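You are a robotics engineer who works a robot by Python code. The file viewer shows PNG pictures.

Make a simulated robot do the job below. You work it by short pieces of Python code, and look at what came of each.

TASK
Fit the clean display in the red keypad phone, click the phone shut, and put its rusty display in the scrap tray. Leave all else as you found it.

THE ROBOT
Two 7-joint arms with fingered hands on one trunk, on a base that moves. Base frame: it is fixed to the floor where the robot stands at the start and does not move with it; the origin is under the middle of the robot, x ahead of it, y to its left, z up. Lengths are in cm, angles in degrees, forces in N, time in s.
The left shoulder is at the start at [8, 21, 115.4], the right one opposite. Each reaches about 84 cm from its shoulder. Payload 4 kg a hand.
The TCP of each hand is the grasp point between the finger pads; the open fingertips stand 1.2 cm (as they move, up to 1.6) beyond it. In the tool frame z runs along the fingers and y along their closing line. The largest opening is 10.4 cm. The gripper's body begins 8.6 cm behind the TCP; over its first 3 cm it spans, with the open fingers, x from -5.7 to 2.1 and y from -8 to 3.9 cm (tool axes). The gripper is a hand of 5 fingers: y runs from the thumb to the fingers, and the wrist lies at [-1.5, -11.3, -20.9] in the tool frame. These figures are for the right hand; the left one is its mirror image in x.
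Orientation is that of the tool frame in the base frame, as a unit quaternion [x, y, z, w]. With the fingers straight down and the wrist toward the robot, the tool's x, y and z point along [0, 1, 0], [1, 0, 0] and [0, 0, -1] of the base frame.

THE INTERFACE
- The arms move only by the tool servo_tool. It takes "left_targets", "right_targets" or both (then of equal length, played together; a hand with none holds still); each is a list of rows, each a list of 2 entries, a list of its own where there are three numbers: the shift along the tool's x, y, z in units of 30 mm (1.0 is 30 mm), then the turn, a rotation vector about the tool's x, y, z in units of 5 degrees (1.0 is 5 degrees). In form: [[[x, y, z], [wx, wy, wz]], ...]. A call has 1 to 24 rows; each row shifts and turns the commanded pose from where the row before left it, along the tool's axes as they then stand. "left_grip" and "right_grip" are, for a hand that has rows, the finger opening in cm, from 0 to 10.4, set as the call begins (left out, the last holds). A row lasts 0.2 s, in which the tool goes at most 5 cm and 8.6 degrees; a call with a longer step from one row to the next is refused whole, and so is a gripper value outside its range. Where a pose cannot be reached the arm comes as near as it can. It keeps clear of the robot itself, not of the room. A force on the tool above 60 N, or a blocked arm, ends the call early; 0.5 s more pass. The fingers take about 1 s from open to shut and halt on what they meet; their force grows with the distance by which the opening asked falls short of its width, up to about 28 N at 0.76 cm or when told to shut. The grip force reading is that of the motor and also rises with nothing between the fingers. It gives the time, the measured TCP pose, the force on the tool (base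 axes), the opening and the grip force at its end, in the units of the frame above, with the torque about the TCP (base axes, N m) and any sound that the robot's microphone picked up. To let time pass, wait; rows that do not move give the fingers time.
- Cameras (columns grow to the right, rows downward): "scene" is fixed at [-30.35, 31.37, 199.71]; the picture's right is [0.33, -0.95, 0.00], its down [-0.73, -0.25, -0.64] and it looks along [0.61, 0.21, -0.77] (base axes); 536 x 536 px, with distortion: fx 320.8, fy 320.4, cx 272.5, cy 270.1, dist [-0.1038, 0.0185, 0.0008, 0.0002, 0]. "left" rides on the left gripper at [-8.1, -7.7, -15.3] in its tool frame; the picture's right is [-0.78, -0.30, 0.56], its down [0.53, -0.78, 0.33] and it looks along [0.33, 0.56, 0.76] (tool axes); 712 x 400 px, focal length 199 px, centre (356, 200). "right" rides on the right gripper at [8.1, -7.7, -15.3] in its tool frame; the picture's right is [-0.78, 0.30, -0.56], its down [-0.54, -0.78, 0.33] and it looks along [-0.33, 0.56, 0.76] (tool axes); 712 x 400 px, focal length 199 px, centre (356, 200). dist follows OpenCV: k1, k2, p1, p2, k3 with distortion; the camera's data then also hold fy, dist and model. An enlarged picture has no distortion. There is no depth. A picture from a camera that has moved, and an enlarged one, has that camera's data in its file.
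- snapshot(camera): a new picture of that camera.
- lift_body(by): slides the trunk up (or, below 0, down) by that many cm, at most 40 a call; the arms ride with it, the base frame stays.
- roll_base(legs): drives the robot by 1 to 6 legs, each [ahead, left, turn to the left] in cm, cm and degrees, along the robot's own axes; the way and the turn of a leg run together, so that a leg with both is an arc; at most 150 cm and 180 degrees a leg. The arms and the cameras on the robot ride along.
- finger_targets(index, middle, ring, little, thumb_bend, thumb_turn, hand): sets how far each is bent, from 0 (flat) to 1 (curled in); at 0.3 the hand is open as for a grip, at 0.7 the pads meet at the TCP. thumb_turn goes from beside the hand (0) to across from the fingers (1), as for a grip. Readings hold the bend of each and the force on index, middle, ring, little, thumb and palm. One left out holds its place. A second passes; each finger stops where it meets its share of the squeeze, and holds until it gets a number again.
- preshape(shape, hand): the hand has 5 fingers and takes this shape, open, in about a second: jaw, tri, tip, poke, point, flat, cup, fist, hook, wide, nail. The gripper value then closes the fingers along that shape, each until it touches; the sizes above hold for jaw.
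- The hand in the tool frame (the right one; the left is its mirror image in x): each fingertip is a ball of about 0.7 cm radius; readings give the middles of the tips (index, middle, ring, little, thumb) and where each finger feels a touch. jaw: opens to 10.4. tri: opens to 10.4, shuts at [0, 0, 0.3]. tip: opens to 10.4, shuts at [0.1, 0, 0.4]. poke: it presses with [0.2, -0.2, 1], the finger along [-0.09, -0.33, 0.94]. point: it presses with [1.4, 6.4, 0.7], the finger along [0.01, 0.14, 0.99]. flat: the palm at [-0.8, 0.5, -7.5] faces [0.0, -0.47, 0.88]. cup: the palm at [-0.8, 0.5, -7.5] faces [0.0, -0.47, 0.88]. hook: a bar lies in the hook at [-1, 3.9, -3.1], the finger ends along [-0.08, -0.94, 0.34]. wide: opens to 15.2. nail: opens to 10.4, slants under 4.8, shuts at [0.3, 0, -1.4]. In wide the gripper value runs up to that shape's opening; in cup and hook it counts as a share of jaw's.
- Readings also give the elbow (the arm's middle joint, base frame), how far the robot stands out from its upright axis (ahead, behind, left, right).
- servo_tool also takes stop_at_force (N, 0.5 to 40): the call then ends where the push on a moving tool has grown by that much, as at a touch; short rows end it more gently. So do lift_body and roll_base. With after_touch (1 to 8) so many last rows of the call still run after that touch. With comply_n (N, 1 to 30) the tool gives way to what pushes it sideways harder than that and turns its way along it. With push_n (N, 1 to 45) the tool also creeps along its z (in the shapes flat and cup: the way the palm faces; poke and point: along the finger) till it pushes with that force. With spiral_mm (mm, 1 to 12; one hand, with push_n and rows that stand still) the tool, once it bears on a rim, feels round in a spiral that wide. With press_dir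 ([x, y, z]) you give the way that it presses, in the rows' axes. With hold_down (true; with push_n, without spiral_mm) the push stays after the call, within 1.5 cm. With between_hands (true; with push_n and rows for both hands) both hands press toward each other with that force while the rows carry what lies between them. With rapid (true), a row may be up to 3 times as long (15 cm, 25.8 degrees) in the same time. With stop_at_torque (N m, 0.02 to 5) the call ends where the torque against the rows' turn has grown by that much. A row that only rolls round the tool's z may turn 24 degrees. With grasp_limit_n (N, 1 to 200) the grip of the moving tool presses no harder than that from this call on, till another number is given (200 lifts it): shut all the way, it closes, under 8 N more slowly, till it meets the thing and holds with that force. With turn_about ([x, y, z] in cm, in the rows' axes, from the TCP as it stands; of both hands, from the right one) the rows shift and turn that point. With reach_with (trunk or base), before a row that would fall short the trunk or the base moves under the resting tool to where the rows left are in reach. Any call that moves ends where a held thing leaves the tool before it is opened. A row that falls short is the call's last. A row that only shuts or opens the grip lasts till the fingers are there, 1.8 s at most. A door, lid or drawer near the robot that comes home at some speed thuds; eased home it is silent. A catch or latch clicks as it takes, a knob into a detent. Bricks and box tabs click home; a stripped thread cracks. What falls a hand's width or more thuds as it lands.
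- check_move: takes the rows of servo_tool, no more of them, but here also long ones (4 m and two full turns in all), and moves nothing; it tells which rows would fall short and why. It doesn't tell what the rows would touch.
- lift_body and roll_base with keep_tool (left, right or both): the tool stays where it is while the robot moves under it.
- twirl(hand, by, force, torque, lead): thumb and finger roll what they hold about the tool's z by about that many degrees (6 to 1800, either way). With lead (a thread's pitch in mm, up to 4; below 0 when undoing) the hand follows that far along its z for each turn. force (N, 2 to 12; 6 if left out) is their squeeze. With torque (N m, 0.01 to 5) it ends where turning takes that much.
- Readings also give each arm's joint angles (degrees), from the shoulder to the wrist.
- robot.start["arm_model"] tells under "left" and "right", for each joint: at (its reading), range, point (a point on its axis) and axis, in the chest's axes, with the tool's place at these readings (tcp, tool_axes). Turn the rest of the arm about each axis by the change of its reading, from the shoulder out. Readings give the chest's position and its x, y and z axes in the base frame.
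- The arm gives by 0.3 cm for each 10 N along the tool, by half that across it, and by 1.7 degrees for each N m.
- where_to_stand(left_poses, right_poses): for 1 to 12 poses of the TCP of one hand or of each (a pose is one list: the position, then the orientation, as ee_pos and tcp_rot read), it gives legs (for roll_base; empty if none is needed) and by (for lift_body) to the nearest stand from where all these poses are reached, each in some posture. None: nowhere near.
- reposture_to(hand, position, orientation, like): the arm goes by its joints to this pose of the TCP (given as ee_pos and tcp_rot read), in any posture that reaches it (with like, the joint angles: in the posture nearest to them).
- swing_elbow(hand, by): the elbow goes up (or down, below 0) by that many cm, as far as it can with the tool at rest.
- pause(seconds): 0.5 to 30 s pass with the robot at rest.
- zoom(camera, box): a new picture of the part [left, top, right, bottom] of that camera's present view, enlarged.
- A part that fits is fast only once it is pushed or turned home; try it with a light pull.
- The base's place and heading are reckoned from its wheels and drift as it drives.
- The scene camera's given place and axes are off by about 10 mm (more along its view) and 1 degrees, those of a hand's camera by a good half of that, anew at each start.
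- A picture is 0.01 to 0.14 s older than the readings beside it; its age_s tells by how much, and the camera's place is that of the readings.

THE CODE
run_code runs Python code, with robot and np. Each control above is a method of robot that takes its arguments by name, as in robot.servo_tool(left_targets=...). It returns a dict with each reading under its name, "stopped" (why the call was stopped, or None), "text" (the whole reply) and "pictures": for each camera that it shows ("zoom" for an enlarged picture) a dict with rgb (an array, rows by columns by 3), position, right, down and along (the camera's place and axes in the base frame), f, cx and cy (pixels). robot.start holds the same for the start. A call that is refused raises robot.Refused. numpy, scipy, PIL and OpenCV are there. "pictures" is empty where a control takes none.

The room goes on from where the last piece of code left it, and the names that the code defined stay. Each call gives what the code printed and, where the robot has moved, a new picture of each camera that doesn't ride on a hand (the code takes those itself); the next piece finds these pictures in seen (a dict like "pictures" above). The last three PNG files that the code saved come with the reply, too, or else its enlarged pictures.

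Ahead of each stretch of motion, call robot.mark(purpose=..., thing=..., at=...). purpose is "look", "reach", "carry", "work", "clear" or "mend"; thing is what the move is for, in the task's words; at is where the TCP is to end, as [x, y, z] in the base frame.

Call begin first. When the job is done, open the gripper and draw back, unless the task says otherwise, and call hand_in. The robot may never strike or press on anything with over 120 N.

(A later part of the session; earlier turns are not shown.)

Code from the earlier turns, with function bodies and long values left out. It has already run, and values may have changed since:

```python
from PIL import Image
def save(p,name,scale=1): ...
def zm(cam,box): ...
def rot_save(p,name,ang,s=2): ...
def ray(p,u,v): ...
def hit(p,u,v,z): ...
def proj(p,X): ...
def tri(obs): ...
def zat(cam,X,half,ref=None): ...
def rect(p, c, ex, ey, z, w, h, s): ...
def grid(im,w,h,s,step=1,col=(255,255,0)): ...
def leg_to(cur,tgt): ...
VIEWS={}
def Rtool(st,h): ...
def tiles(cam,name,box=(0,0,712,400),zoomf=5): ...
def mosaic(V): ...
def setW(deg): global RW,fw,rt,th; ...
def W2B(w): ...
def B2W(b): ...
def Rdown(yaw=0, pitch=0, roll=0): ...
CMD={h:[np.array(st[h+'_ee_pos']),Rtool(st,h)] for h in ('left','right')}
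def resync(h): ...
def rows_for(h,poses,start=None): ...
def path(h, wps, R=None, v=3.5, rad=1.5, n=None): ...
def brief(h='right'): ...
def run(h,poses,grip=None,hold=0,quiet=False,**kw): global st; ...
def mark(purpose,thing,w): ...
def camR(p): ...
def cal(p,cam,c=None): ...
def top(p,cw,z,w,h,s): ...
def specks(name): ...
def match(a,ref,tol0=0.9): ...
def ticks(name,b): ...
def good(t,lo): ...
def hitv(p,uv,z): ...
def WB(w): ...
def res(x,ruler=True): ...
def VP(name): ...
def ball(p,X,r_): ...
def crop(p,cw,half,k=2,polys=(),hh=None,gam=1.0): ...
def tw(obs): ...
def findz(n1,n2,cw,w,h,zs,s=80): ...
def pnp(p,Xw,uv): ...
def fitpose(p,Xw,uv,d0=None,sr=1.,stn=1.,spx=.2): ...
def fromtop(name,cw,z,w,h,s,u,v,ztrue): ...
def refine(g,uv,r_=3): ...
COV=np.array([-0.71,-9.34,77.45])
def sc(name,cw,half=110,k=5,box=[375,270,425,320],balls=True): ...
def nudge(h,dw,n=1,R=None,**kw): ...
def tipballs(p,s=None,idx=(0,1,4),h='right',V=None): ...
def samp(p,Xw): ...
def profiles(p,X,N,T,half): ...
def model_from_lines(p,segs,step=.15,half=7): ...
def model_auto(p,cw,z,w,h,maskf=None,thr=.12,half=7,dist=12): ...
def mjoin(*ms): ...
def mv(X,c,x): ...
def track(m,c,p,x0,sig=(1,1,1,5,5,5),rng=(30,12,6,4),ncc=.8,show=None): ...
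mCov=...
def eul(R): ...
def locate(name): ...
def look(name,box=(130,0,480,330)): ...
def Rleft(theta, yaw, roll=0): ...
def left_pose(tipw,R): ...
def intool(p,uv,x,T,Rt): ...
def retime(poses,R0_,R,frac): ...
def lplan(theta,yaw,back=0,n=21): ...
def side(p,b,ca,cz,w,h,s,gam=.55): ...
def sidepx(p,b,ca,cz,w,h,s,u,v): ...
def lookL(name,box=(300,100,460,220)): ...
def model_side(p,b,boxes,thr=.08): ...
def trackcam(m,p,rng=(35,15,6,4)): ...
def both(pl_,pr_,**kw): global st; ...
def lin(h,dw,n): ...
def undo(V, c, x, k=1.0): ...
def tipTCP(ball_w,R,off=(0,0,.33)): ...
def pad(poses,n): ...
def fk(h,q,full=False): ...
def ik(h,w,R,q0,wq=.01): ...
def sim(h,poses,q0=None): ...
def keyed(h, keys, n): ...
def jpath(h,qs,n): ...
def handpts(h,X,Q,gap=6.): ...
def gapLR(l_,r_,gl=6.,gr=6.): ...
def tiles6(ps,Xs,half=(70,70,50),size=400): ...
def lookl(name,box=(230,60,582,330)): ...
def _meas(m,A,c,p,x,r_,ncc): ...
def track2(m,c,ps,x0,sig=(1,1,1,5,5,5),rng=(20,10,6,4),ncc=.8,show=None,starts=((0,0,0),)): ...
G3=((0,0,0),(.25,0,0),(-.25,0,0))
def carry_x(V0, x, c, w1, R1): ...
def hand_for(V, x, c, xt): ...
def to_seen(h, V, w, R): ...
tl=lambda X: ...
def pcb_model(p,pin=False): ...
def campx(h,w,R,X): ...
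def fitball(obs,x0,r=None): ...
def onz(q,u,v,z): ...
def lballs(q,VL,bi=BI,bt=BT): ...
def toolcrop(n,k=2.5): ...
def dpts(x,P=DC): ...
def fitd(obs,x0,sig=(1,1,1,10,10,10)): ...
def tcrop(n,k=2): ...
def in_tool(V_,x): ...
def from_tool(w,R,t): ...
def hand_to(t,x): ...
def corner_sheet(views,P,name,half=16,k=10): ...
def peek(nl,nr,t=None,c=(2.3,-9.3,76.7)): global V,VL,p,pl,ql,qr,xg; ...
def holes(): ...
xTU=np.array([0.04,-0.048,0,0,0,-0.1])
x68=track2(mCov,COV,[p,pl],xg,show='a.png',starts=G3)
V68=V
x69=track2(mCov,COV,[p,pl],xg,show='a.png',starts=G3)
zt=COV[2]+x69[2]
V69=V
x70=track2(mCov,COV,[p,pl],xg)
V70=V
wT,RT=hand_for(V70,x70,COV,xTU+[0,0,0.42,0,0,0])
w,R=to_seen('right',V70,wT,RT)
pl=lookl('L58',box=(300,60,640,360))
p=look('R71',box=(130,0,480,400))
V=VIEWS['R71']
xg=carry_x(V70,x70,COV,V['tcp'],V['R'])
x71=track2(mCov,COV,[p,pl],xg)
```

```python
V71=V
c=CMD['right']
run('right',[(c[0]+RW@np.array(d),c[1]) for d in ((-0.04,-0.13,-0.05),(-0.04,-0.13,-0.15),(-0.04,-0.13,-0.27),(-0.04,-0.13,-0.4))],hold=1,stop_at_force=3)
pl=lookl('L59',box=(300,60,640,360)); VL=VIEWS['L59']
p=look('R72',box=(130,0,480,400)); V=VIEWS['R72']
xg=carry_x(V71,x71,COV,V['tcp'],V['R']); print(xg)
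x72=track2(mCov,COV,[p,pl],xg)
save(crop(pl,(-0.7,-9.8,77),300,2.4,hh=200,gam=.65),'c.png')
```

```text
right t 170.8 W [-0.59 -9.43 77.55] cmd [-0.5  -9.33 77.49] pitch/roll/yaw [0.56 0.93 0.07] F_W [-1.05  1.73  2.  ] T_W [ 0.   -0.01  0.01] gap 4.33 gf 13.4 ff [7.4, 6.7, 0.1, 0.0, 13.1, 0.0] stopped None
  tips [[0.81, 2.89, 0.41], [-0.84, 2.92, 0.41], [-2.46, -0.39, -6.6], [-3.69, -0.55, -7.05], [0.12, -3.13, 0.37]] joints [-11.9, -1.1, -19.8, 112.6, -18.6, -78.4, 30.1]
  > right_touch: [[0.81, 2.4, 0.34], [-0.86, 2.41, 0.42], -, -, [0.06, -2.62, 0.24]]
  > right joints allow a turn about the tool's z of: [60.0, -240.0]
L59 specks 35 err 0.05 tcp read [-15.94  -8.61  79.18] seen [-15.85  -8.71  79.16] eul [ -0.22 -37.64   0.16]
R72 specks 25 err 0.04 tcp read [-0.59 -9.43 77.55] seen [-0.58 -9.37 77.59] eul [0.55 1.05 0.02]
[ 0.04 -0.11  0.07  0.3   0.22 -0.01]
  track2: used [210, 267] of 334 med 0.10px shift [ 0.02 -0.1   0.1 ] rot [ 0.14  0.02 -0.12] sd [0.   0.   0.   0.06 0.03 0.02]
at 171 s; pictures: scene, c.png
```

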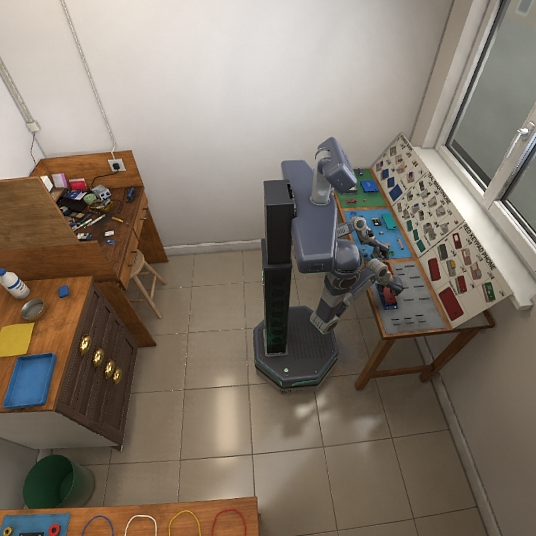

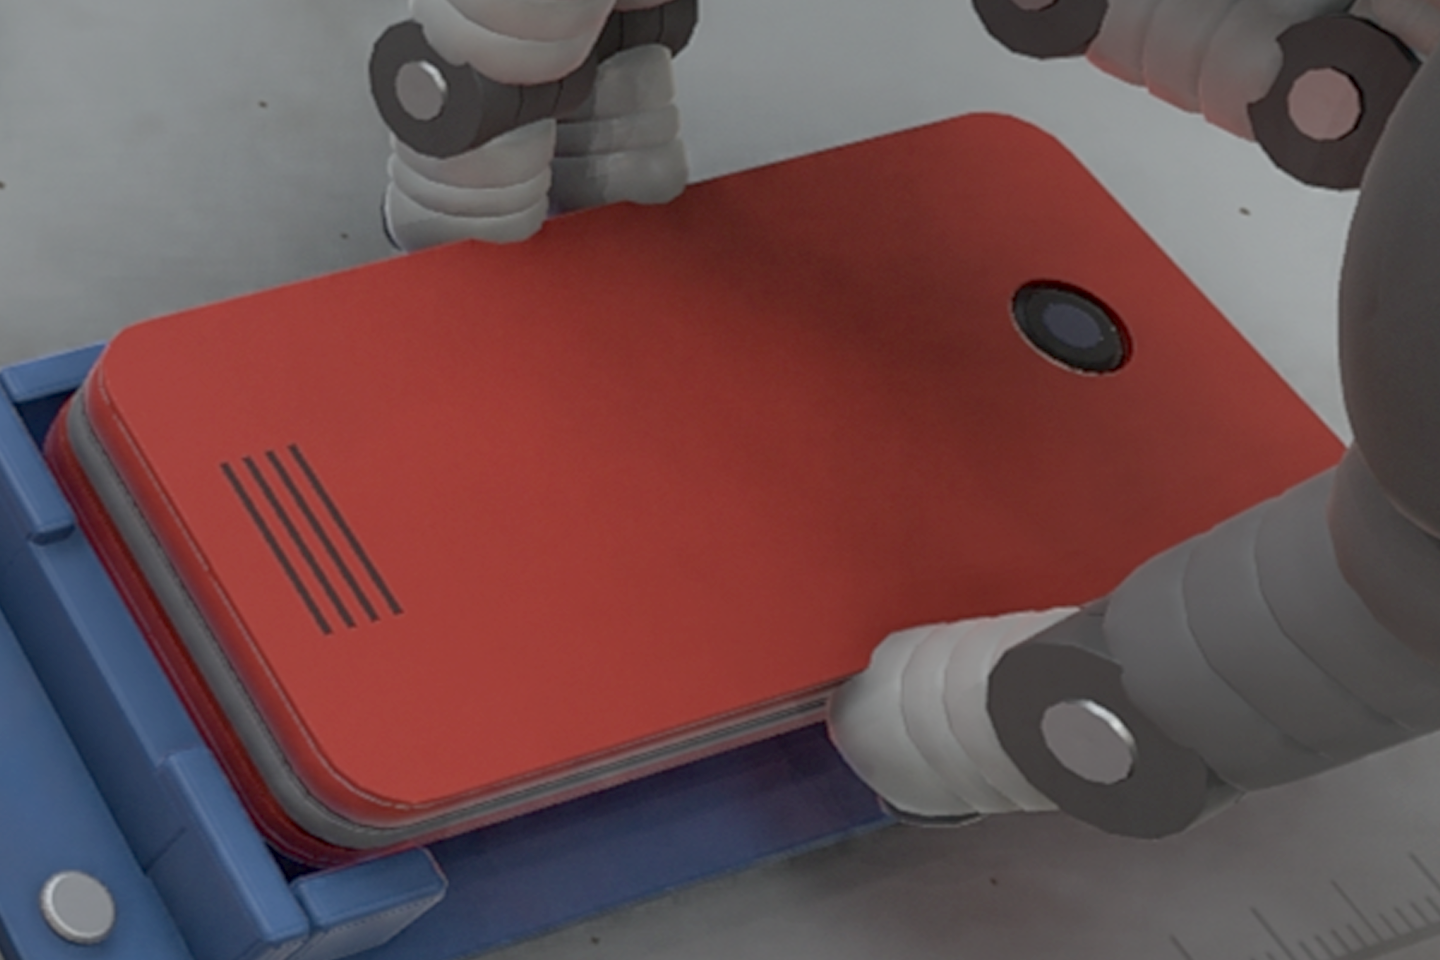

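```python
mark('work','red keypad phone',(-0.58,-9.33,77.45))
V72=V
nudge('right',(0,0.04,0),1,hold=4,push_n=12)
pl=lookl('L60',box=(300,60,640,360)); VL=VIEWS['L60']
p=look('R73',box=(130,0,480,400)); V=VIEWS['R73']
x73=track2(mCov,COV,[p,pl],x72)
save(crop(pl,(-0.7,-9.8,77),300,2.4,hh=200,gam=.65),'c.png')
```

```text
right t 172.0 W [-0.57 -9.32 77.22] cmd [-0.57 -9.32 77.22] pitch/roll/yaw [ 0.84  1.1  -0.04] F_W [-0.36  0.17 10.3 ] T_W [-0.03 -0.03  0.03] gap 4.29 gf 14.4 ff [6.8, 6.4, 0.0, 0.0, 14.1, 0.1] stopped None
  tips [[0.83, 2.74, 0.33], [-0.93, 2.76, 0.42], [-2.46, -0.39, -6.6], [-3.69, -0.55, -7.05], [0.12, -3.13, 0.37]] joints [-11.8, -1.4, -19.7, 112.0, -18.6, -77.3, 30.2]
  > right_mean force: [0.25, 0.13, 8.51]
  > right_touch: [[0.8, 2.36, 0.33], [-0.92, 2.39, 0.31], -, -, [0.12, -2.59, 0.26]]
  > right joints allow a turn about the tool's z of: [60.0, -240.0]
  > heard: snap
L60 specks 33 err 0.04 tcp read [-15.95  -8.65  79.17] seen [-15.86  -8.74  79.16] eul [ -0.19 -37.64   0.14]
R73 specks 25 err 0.04 tcp read [-0.57 -9.32 77.22] seen [-0.58 -9.28 77.27] eul [0.79 1.12 0.03]
  track2: used [214, 283] of 334 med 0.09px shift [ 0.02 -0.04 -0.01] rot [-0.01  0.01 -0.1 ] sd [0.   0.   0.   0.06 0.03 0.02]
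at 172 s; pictures: scene, c.png
```

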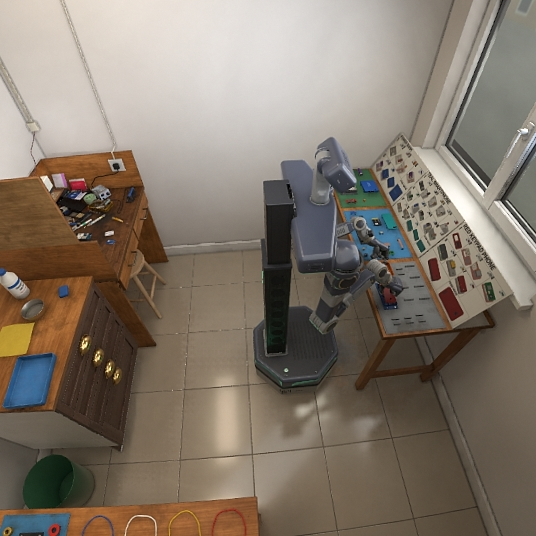

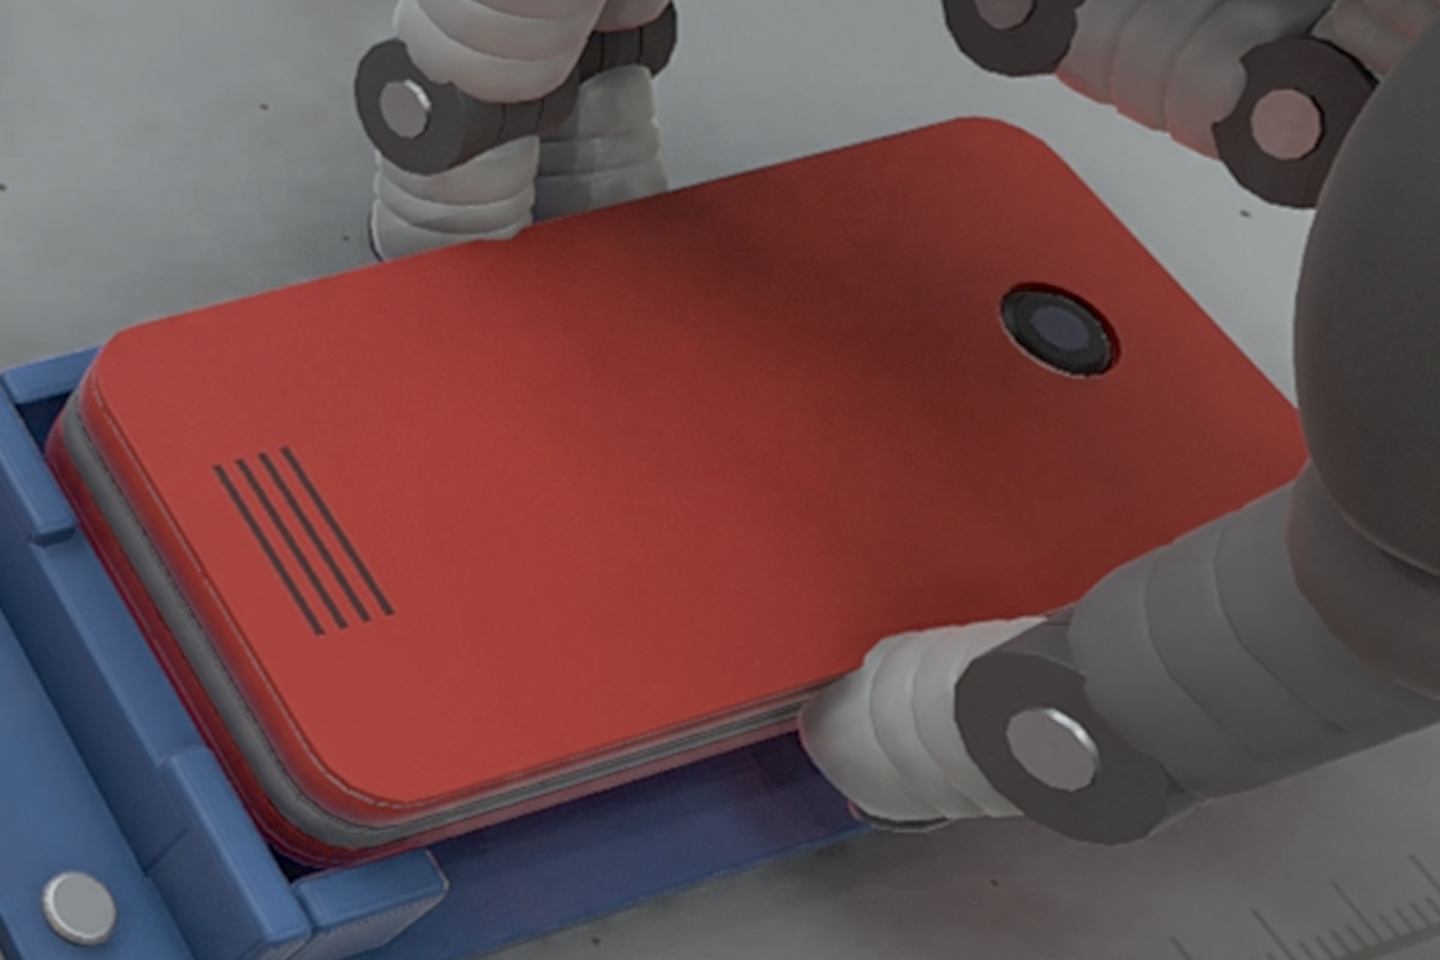

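```python
mark('work','red keypad phone',(-0.58,-9.3,77.75))
nudge('right',(0,0,0.2),1,quiet=True)
nudge('right',(0,0.02,0.3),2,R=Rdown(-0.1,0.2,0.3),grip=5.6,hold=1)
pl=lookl('L61',box=(300,60,640,360)); VL=VIEWS['L61']
p=look('R74',box=(130,0,480,400)); V=VIEWS['R74']
x74=track2(mCov,COV,[p,pl],x73)
save(crop(pl,(-0.7,-9.8,77),300,2.4,tipballs(pl,V=V),hh=200,gam=.65),'c.png')
```

```text
right t 173.5 W [-0.5  -9.47 77.2 ] cmd [-0.57 -9.3  77.72] pitch/roll/yaw [-0.28  0.3  -0.05] F_W [ 1.28  1.27 -0.5 ] T_W [-0.01 -0.    0.02] gap 5.47 gf 0.1 ff [0.0, 0.1, 0.0, 0.0, 0.0, 0.0] stopped None
  tips [[0.87, 3.46, 0.36], [-0.85, 3.54, 0.37], [-2.45, -0.44, -6.22], [-3.71, -0.65, -6.7], [0.08, -3.6, 0.35]] joints [-12.1, -0.3, -19.9, 111.7, -18.6, -79.4, 30.2]
  > right joints allow a turn about the tool's z of: [60.0, -240.0]
L61 specks 31 err 0.04 tcp read [-15.93  -8.61  79.19] seen [-15.85  -8.7   79.17] eul [ -0.21 -37.63   0.16]
R74 specks 25 err 0.03 tcp read [-0.5  -9.47 77.2 ] seen [-0.52 -9.35 77.25] eul [-0.32  0.31 -0.1 ]
  track2: used [211, 273] of 334 med 0.08px shift [ 0.03 -0.04 -0.01] rot [ 0.01 -0.04 -0.12] sd [0.   0.   0.   0.06 0.03 0.02]
at 173 s; pictures: scene, c.png
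```

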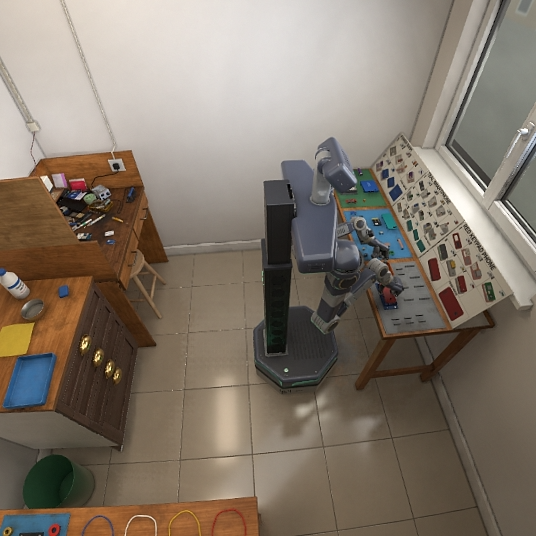

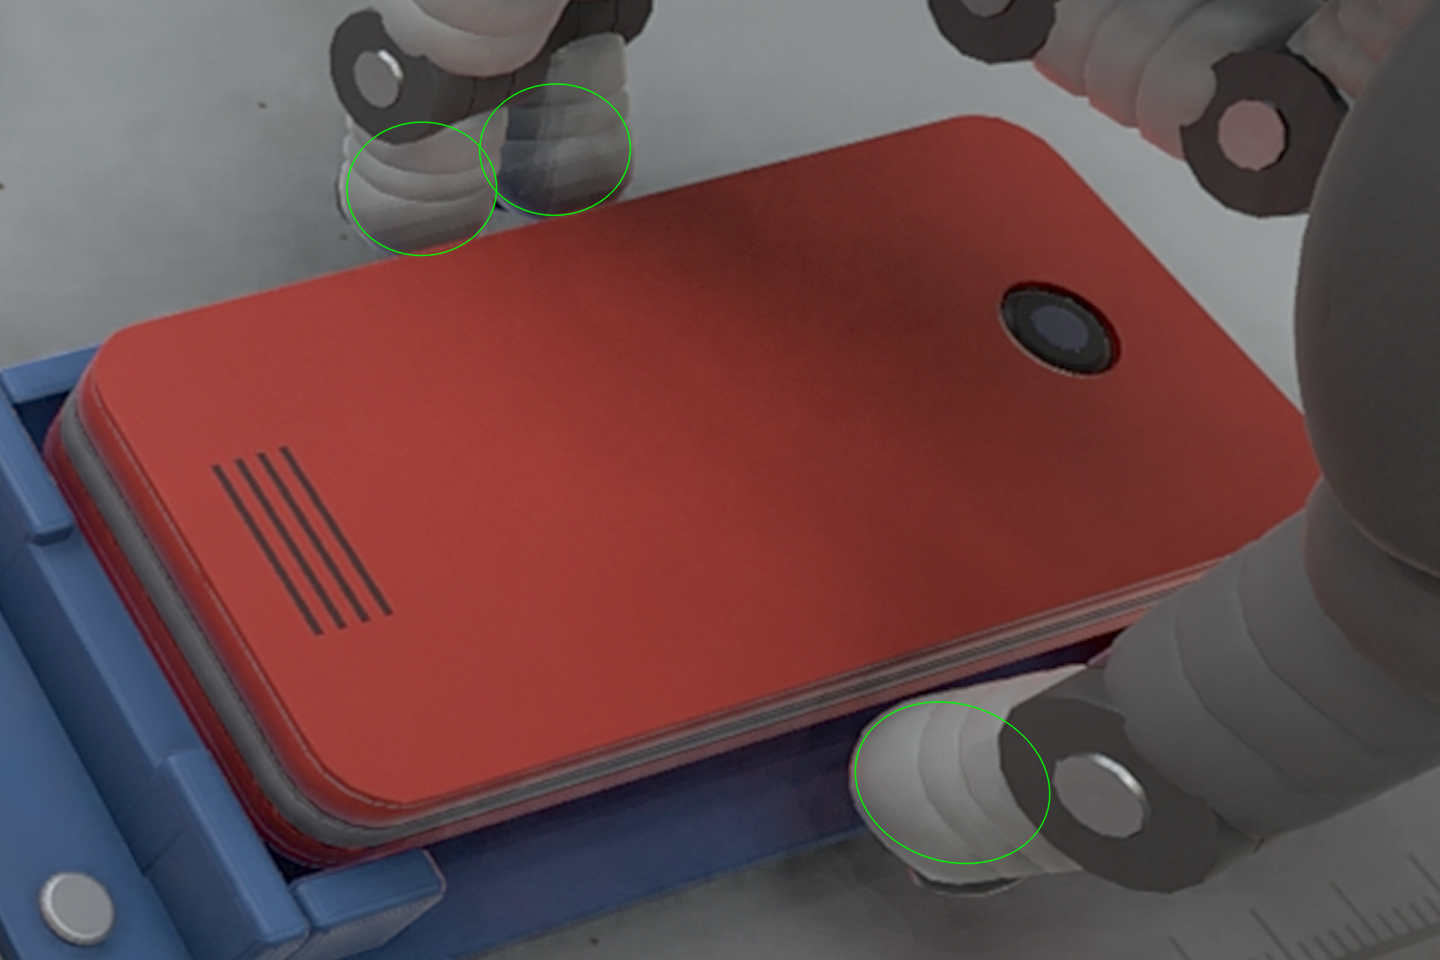

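```python
nudge('right',(-0.04,0.08,0.45),2,quiet=True)
run('right',[],hold=3,grip=0,grasp_limit_n=10)
pl=lookl('L62',box=(300,60,640,360)); VL=VIEWS['L62']
p=look('R75',box=(130,0,480,400)); V=VIEWS['R75']
x75=track2(mCov,COV,[p,pl],x74)
save(crop(pl,(-0.7,-9.8,77),300,2.4,tipballs(pl,V=V),hh=200,gam=.65),'c.png')
```

```text
right t 175.7 W [-0.58 -9.35 77.68] cmd [-0.61 -9.22 78.17] pitch/roll/yaw [-0.28  0.3  -0.05] F_W [-0.32  0.26 -0.3 ] T_W [ 0.03 -0.04  0.01] gap 4.46 gf 10.2 ff [4.7, 4.5, 0.1, 0.0, 9.2, 0.0] stopped None
  tips [[0.93, 2.89, 0.43], [-0.83, 2.92, 0.39], [-2.53, -0.84, -6.16], [-3.62, -0.73, -6.73], [0.08, -3.16, 0.35]] joints [-12.2, 0.2, -20.0, 112.1, -18.5, -80.3, 30.0]
  > right_mean force: [0.11, 0.01, 0.02]
  > right_touch: [[0.86, 2.4, 0.34], [-0.82, 2.41, 0.34], -, -, [0.01, -2.57, 0.34]]
  > right joints allow a turn about the tool's z of: [60.0, -240.0]
L62 specks 33 err 0.05 tcp read [-15.93  -8.6   79.17] seen [-15.84  -8.7   79.15] eul [ -0.24 -37.64   0.17]
R75 specks 26 err 0.04 tcp read [-0.58 -9.35 77.68] seen [-0.56 -9.29 77.7 ] eul [-0.28  0.32 -0.08]
  track2: used [210, 264] of 334 med 0.08px shift [ 0.02 -0.04 -0.  ] rot [-0.01 -0.07 -0.09] sd [0.   0.   0.   0.06 0.03 0.02]
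at 176 s; pictures: scene, c.png
```

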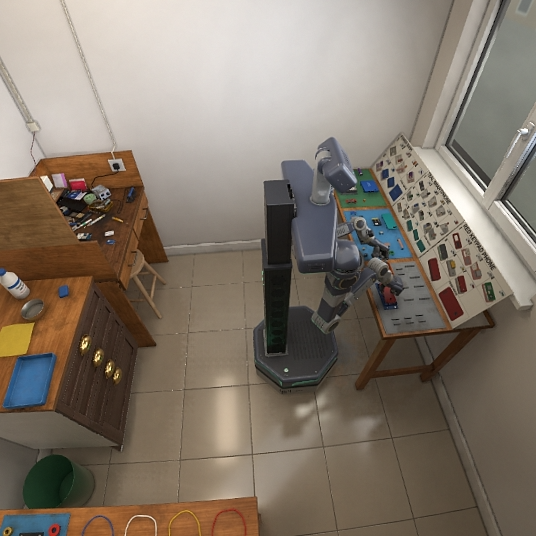

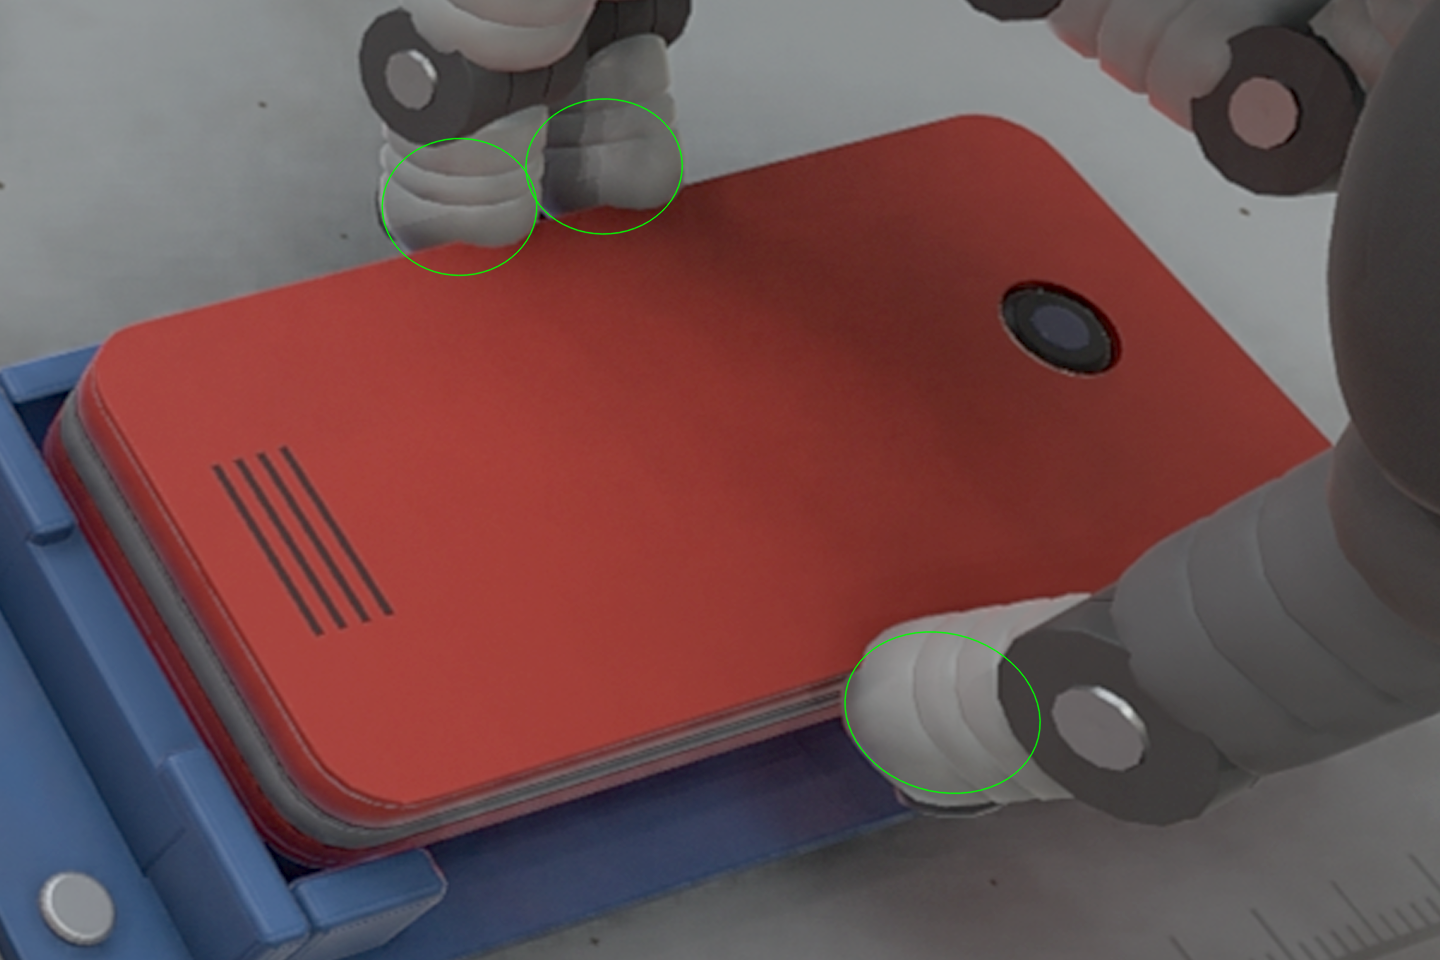

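```python
nudge('right',(0,0,0.26),2,hold=1,stop_at_force=3)
pl=lookl('L63',box=(300,60,640,360)); VL=VIEWS['L63']
p=look('R76',box=(130,0,480,400)); V=VIEWS['R76']
x76=track2(mCov,COV,[p,pl],x75+[0,0,.2,0,0,0])
A_=[crop(VP(n),(-5.6,-11.3,76.5),75,5,gam=.6)['rgb'] for n in ('L62','L63')]
B_=[crop(VP(n),(-5.6,-11.3,76.5),75,5,gam=.6)['rgb'] for n in ('R75','R76')]
Image.fromarray(np.vstack([np.hstack(A_),np.hstack(B_)])).save('a.png')
```

```text
right t 176.6 W [-0.59 -9.49 77.86] cmd [-0.61 -9.22 78.43] pitch/roll/yaw [-0.28  0.3  -0.05] F_W [-0.41  0.53  0.3 ] T_W [ 0.02 -0.03 -0.03] gap 4.43 gf 10.1 ff [4.6, 4.8, 0.0, 0.1, 9.2, 0.0] stopped None
  tips [[0.93, 2.89, 0.43], [-0.83, 2.92, 0.39], [-2.5, -0.54, -6.48], [-3.72, -0.5, -7.04], [0.08, -3.16, 0.35]] joints [-12.2, 0.4, -20.0, 112.3, -18.5, -80.7, 30.1]
  > right_touch: [[0.83, 2.41, 0.42], [-0.77, 2.47, 0.45], -, -, [-0.01, -2.59, 0.23]]
  > right joints allow a turn about the tool's z of: [60.0, -240.0]
L63 specks 32 err 0.04 tcp read [-15.94  -8.6   79.17] seen [-15.85  -8.7   79.15] eul [ -0.24 -37.64   0.17]
R76 specks 26 err 0.04 tcp read [-0.59 -9.49 77.86] seen [-0.6  -9.28 77.86] eul [-0.28  0.33 -0.1 ]
  track2: used [204, 197] of 334 med 0.49px shift [-0.12 -0.14  0.41] rot [-1.56  1.36  1.09] sd [0.   0.   0.01 0.09 0.04 0.03]
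at 177 s; pictures: scene, a.png
```

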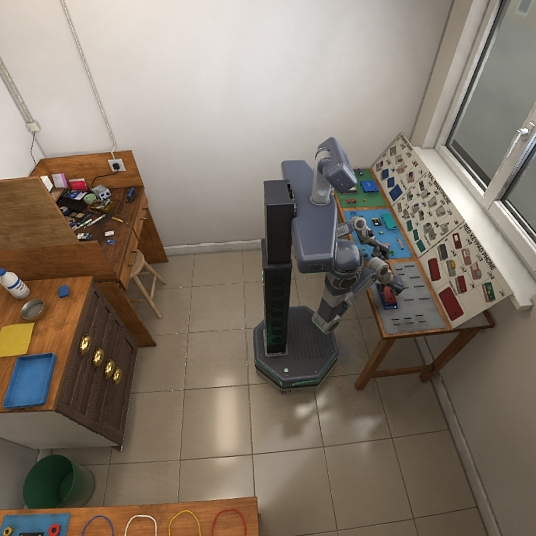

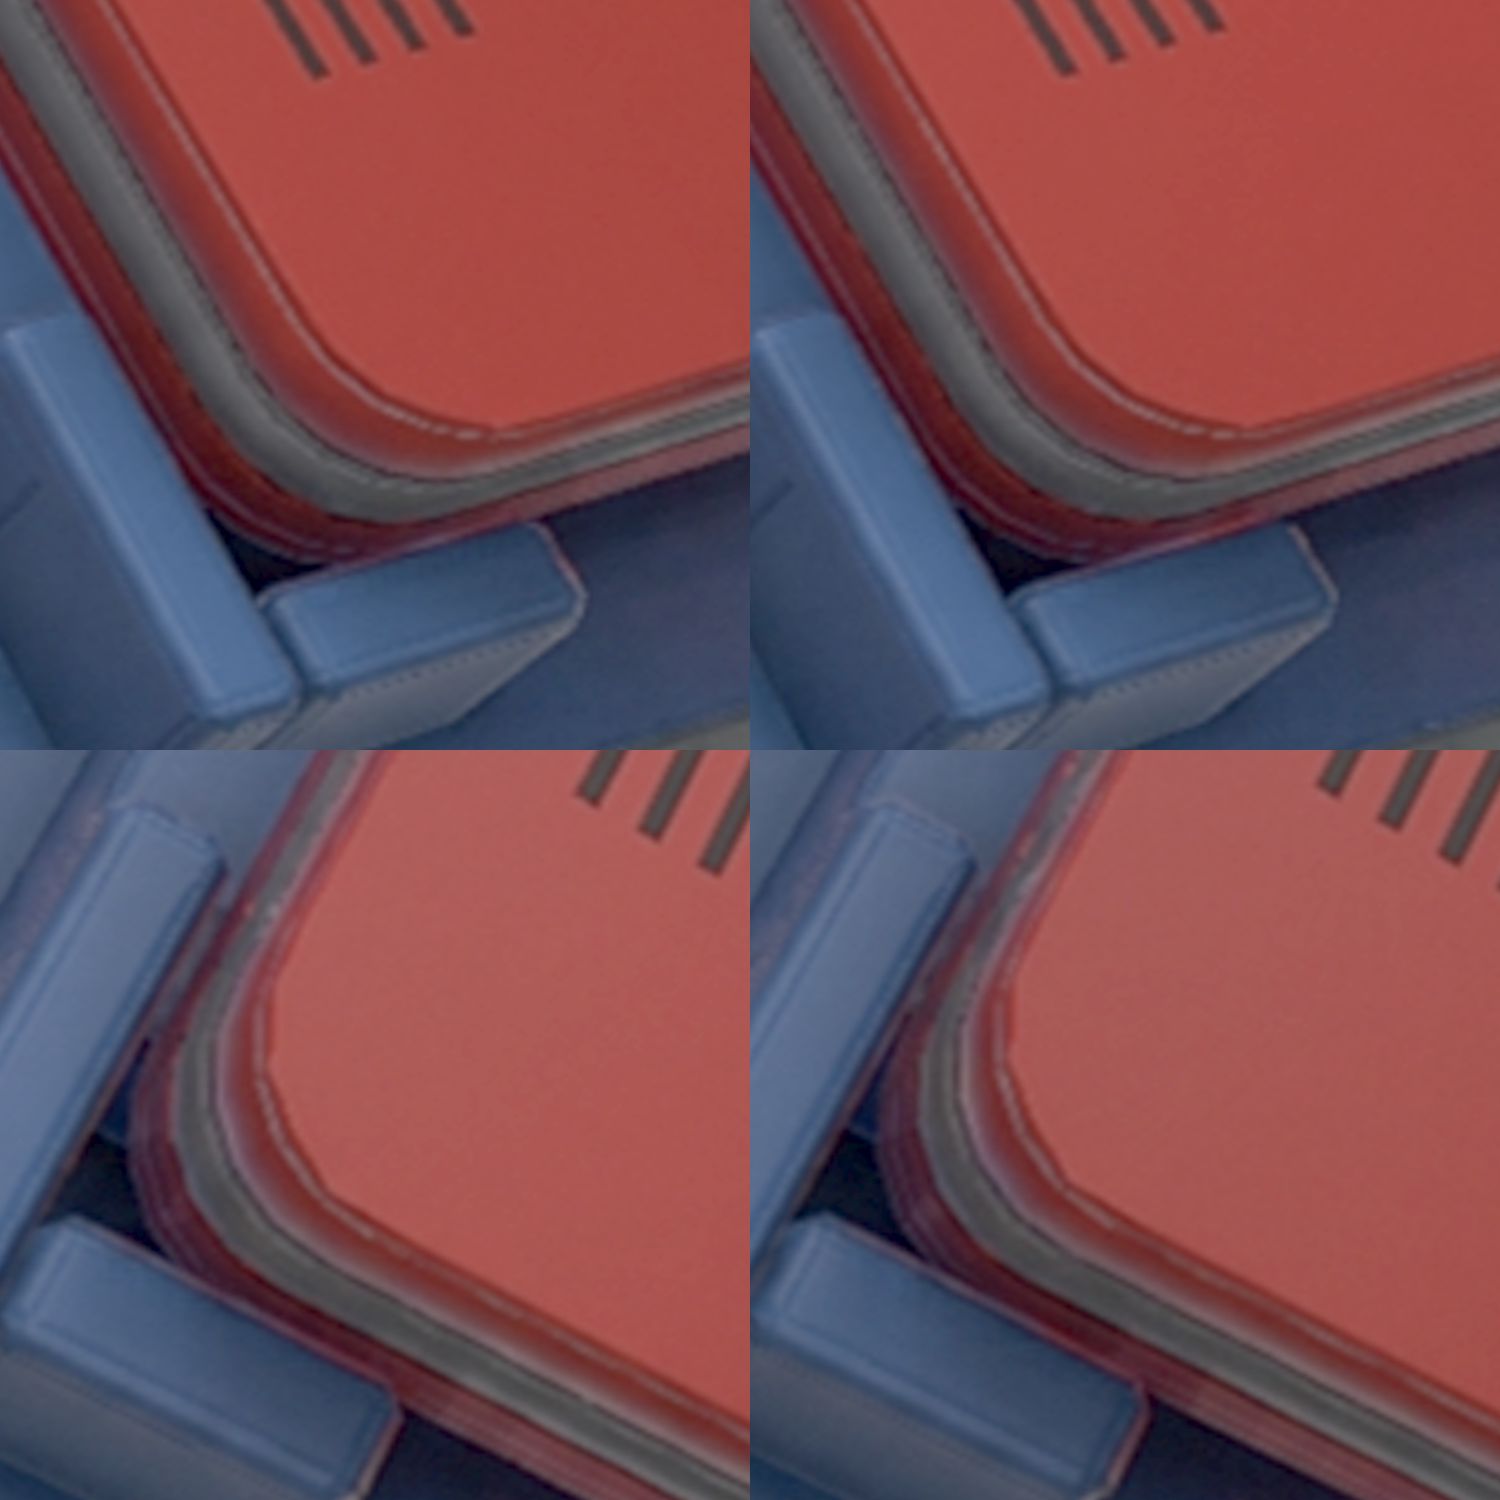

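```python
x76=track2(mCov,COV,[p,pl],x75+[0,0,.1,0,-0.8,0],rng=(8,6,4),starts=G3)
A_=[side(VP(n),-11.9,-0.7,76.6,12.5,2.6,120,gam=.55) for n in ('L62','L63','R75','R76')]
Image.fromarray(np.vstack(A_)).save('a.png')
```

```text
track2: used [212, 261] of 334 med 0.08px shift [-0.03 -0.04  0.14] rot [ 0.2  -1.01 -0.01] sd [0.   0.   0.   0.06 0.03 0.02]
at 177 s; pictures: a.png
```

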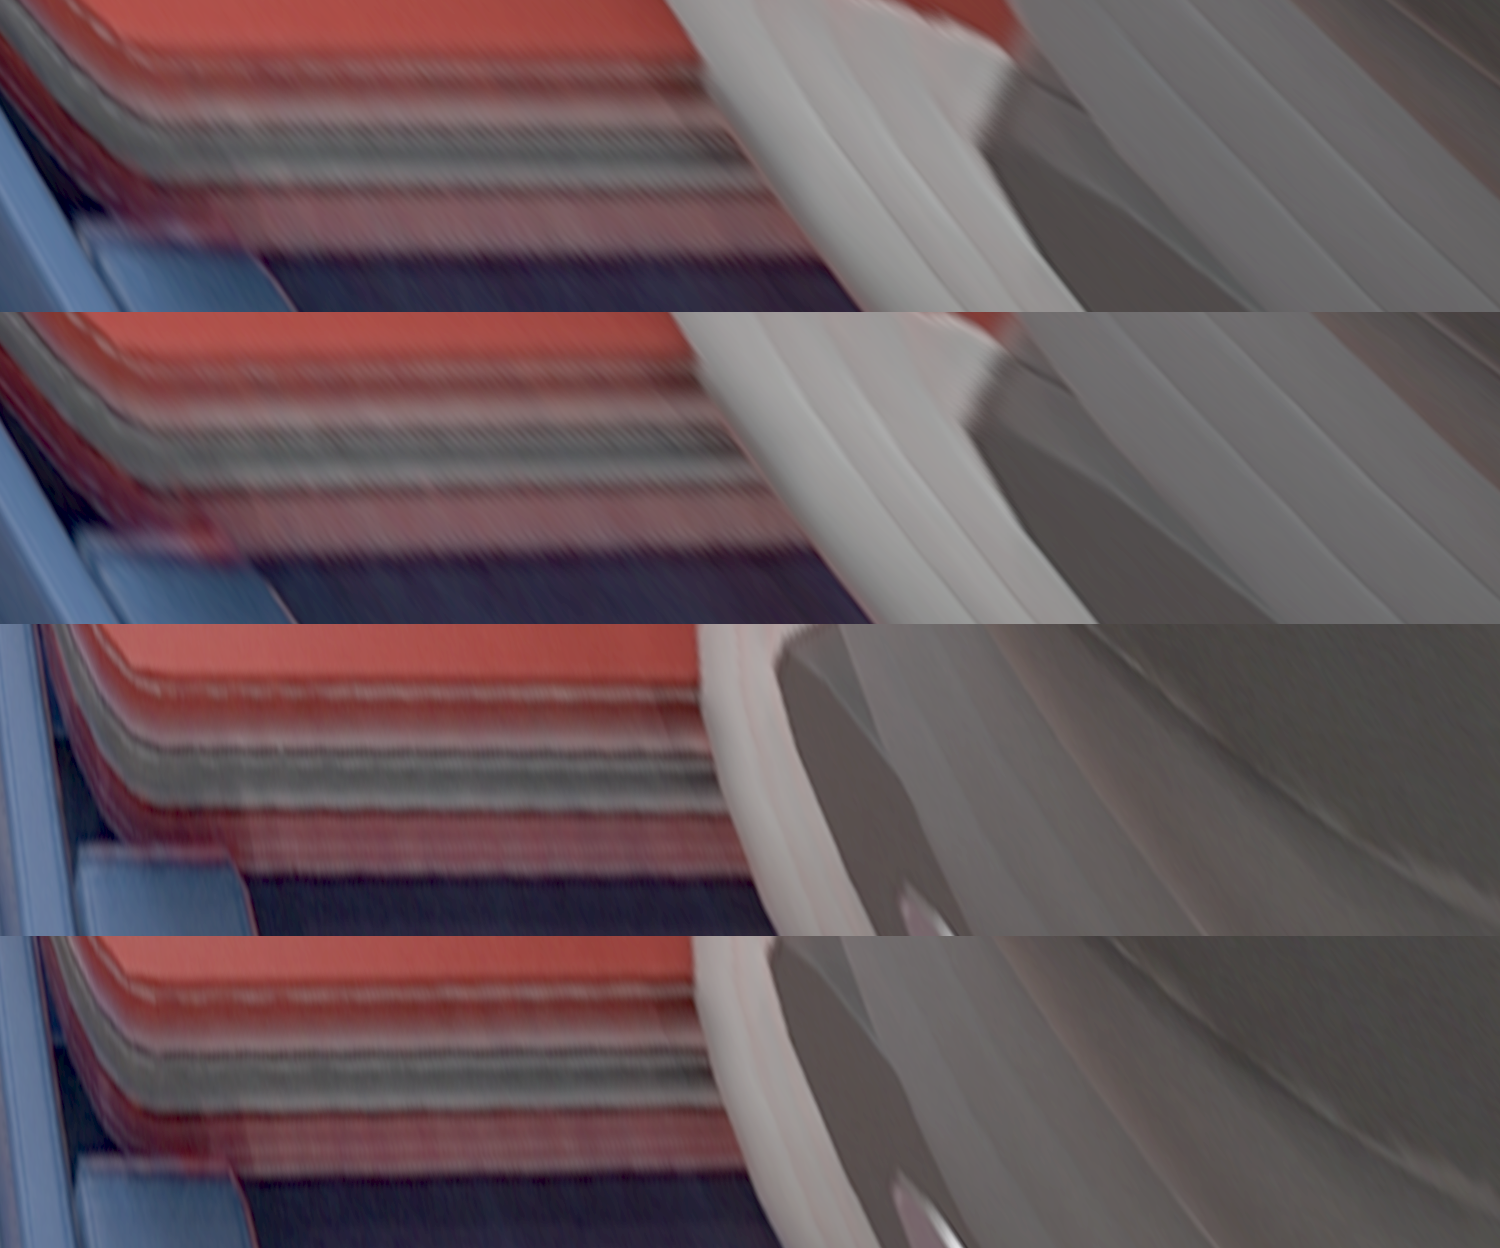

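```python
mark('carry','red keypad phone',(-0.58,-9.29,77.65))
nudge('right',(0.02,0,-0.45),3,stop_at_force=4)
pl=lookl('L64',box=(300,60,640,360)); VL=VIEWS['L64']
p=look('R77',box=(130,0,480,400)); V=VIEWS['R77']
x77=track2(mCov,COV,[p,pl],x75,rng=(8,6,4),starts=G3)
save(crop(pl,(-0.7,-9.8,77),300,2.4,hh=200,gam=.65),'c.png')
# rusty display in the left hand
save(crop(pl,VL['tcp'],330,1.3,gam=.8),'b.png'); brief('left')
```

```text
right t 177.7 W [-0.64 -9.3  77.68] cmd [-0.59 -9.22 77.98] pitch/roll/yaw [-0.15  0.39 -0.05] F_W [0.08 0.4  3.1 ] T_W [ 0.03 -0.01 -0.02] gap 4.43 gf 10.2 ff [4.6, 5.0, 0.0, 0.0, 9.8, 0.0] stopped None
  tips [[0.93, 2.89, 0.43], [-0.83, 2.92, 0.39], [-2.5, -0.5, -6.49], [-3.72, -0.5, -7.04], [0.08, -3.16, 0.35]] joints [-12.2, 0.2, -20.0, 111.9, -18.6, -80.1, 30.2]
  > right_touch: [[0.9, 2.41, 0.43], [-0.85, 2.36, 0.47], -, -, [0.02, -2.62, 0.32]]
  > right joints allow a turn about the tool's z of: [60.0, -240.0]
L64 specks 32 err 0.04 tcp read [-15.92  -8.62  79.17] seen [-15.84  -8.71  79.16] eul [ -0.22 -37.63   0.16]
R77 specks 26 err 0.03 tcp read [-0.64 -9.3  77.68] seen [-0.63 -9.24 77.63] eul [-0.19  0.36 -0.1 ]
  track2: used [208, 266] of 334 med 0.09px shift [-0.03 -0.01 -0.01] rot [-0.07 -0.07  0.13] sd [0.   0.   0.   0.06 0.03 0.02]
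left t 177.7 W [-15.92  -8.62  79.17] cmd [-16.   -8.5  79.3] pitch/roll/yaw [ -0.24 -37.53   0.13] F_W [-0.31  0.04 -0.6 ] T_W [ 0.01 -0.    0.01] gap 0.91 gf 8.3 ff [7.2, 0.0, 0.1, 0.0, 7.1, 0.1] stopped None
  tips [[-0.16, 1.23, 0.47], [0.78, -0.21, -5.99], [2.57, -0.4, -6.62], [3.7, -0.45, -7.09], [0.03, -1.63, 0.33]] joints [39.8, -10.8, -29.3, 112.3, 34.2, -70.4, -1.4]
  > left_touch: [[0.52, 1.34, 1.22], -, -, -, [0.57, -1.72, 1.11]]
  > right joints allow a turn about the tool's z of: [60.0, -240.0]
at 178 s; pictures: scene, c.png, b.png
```

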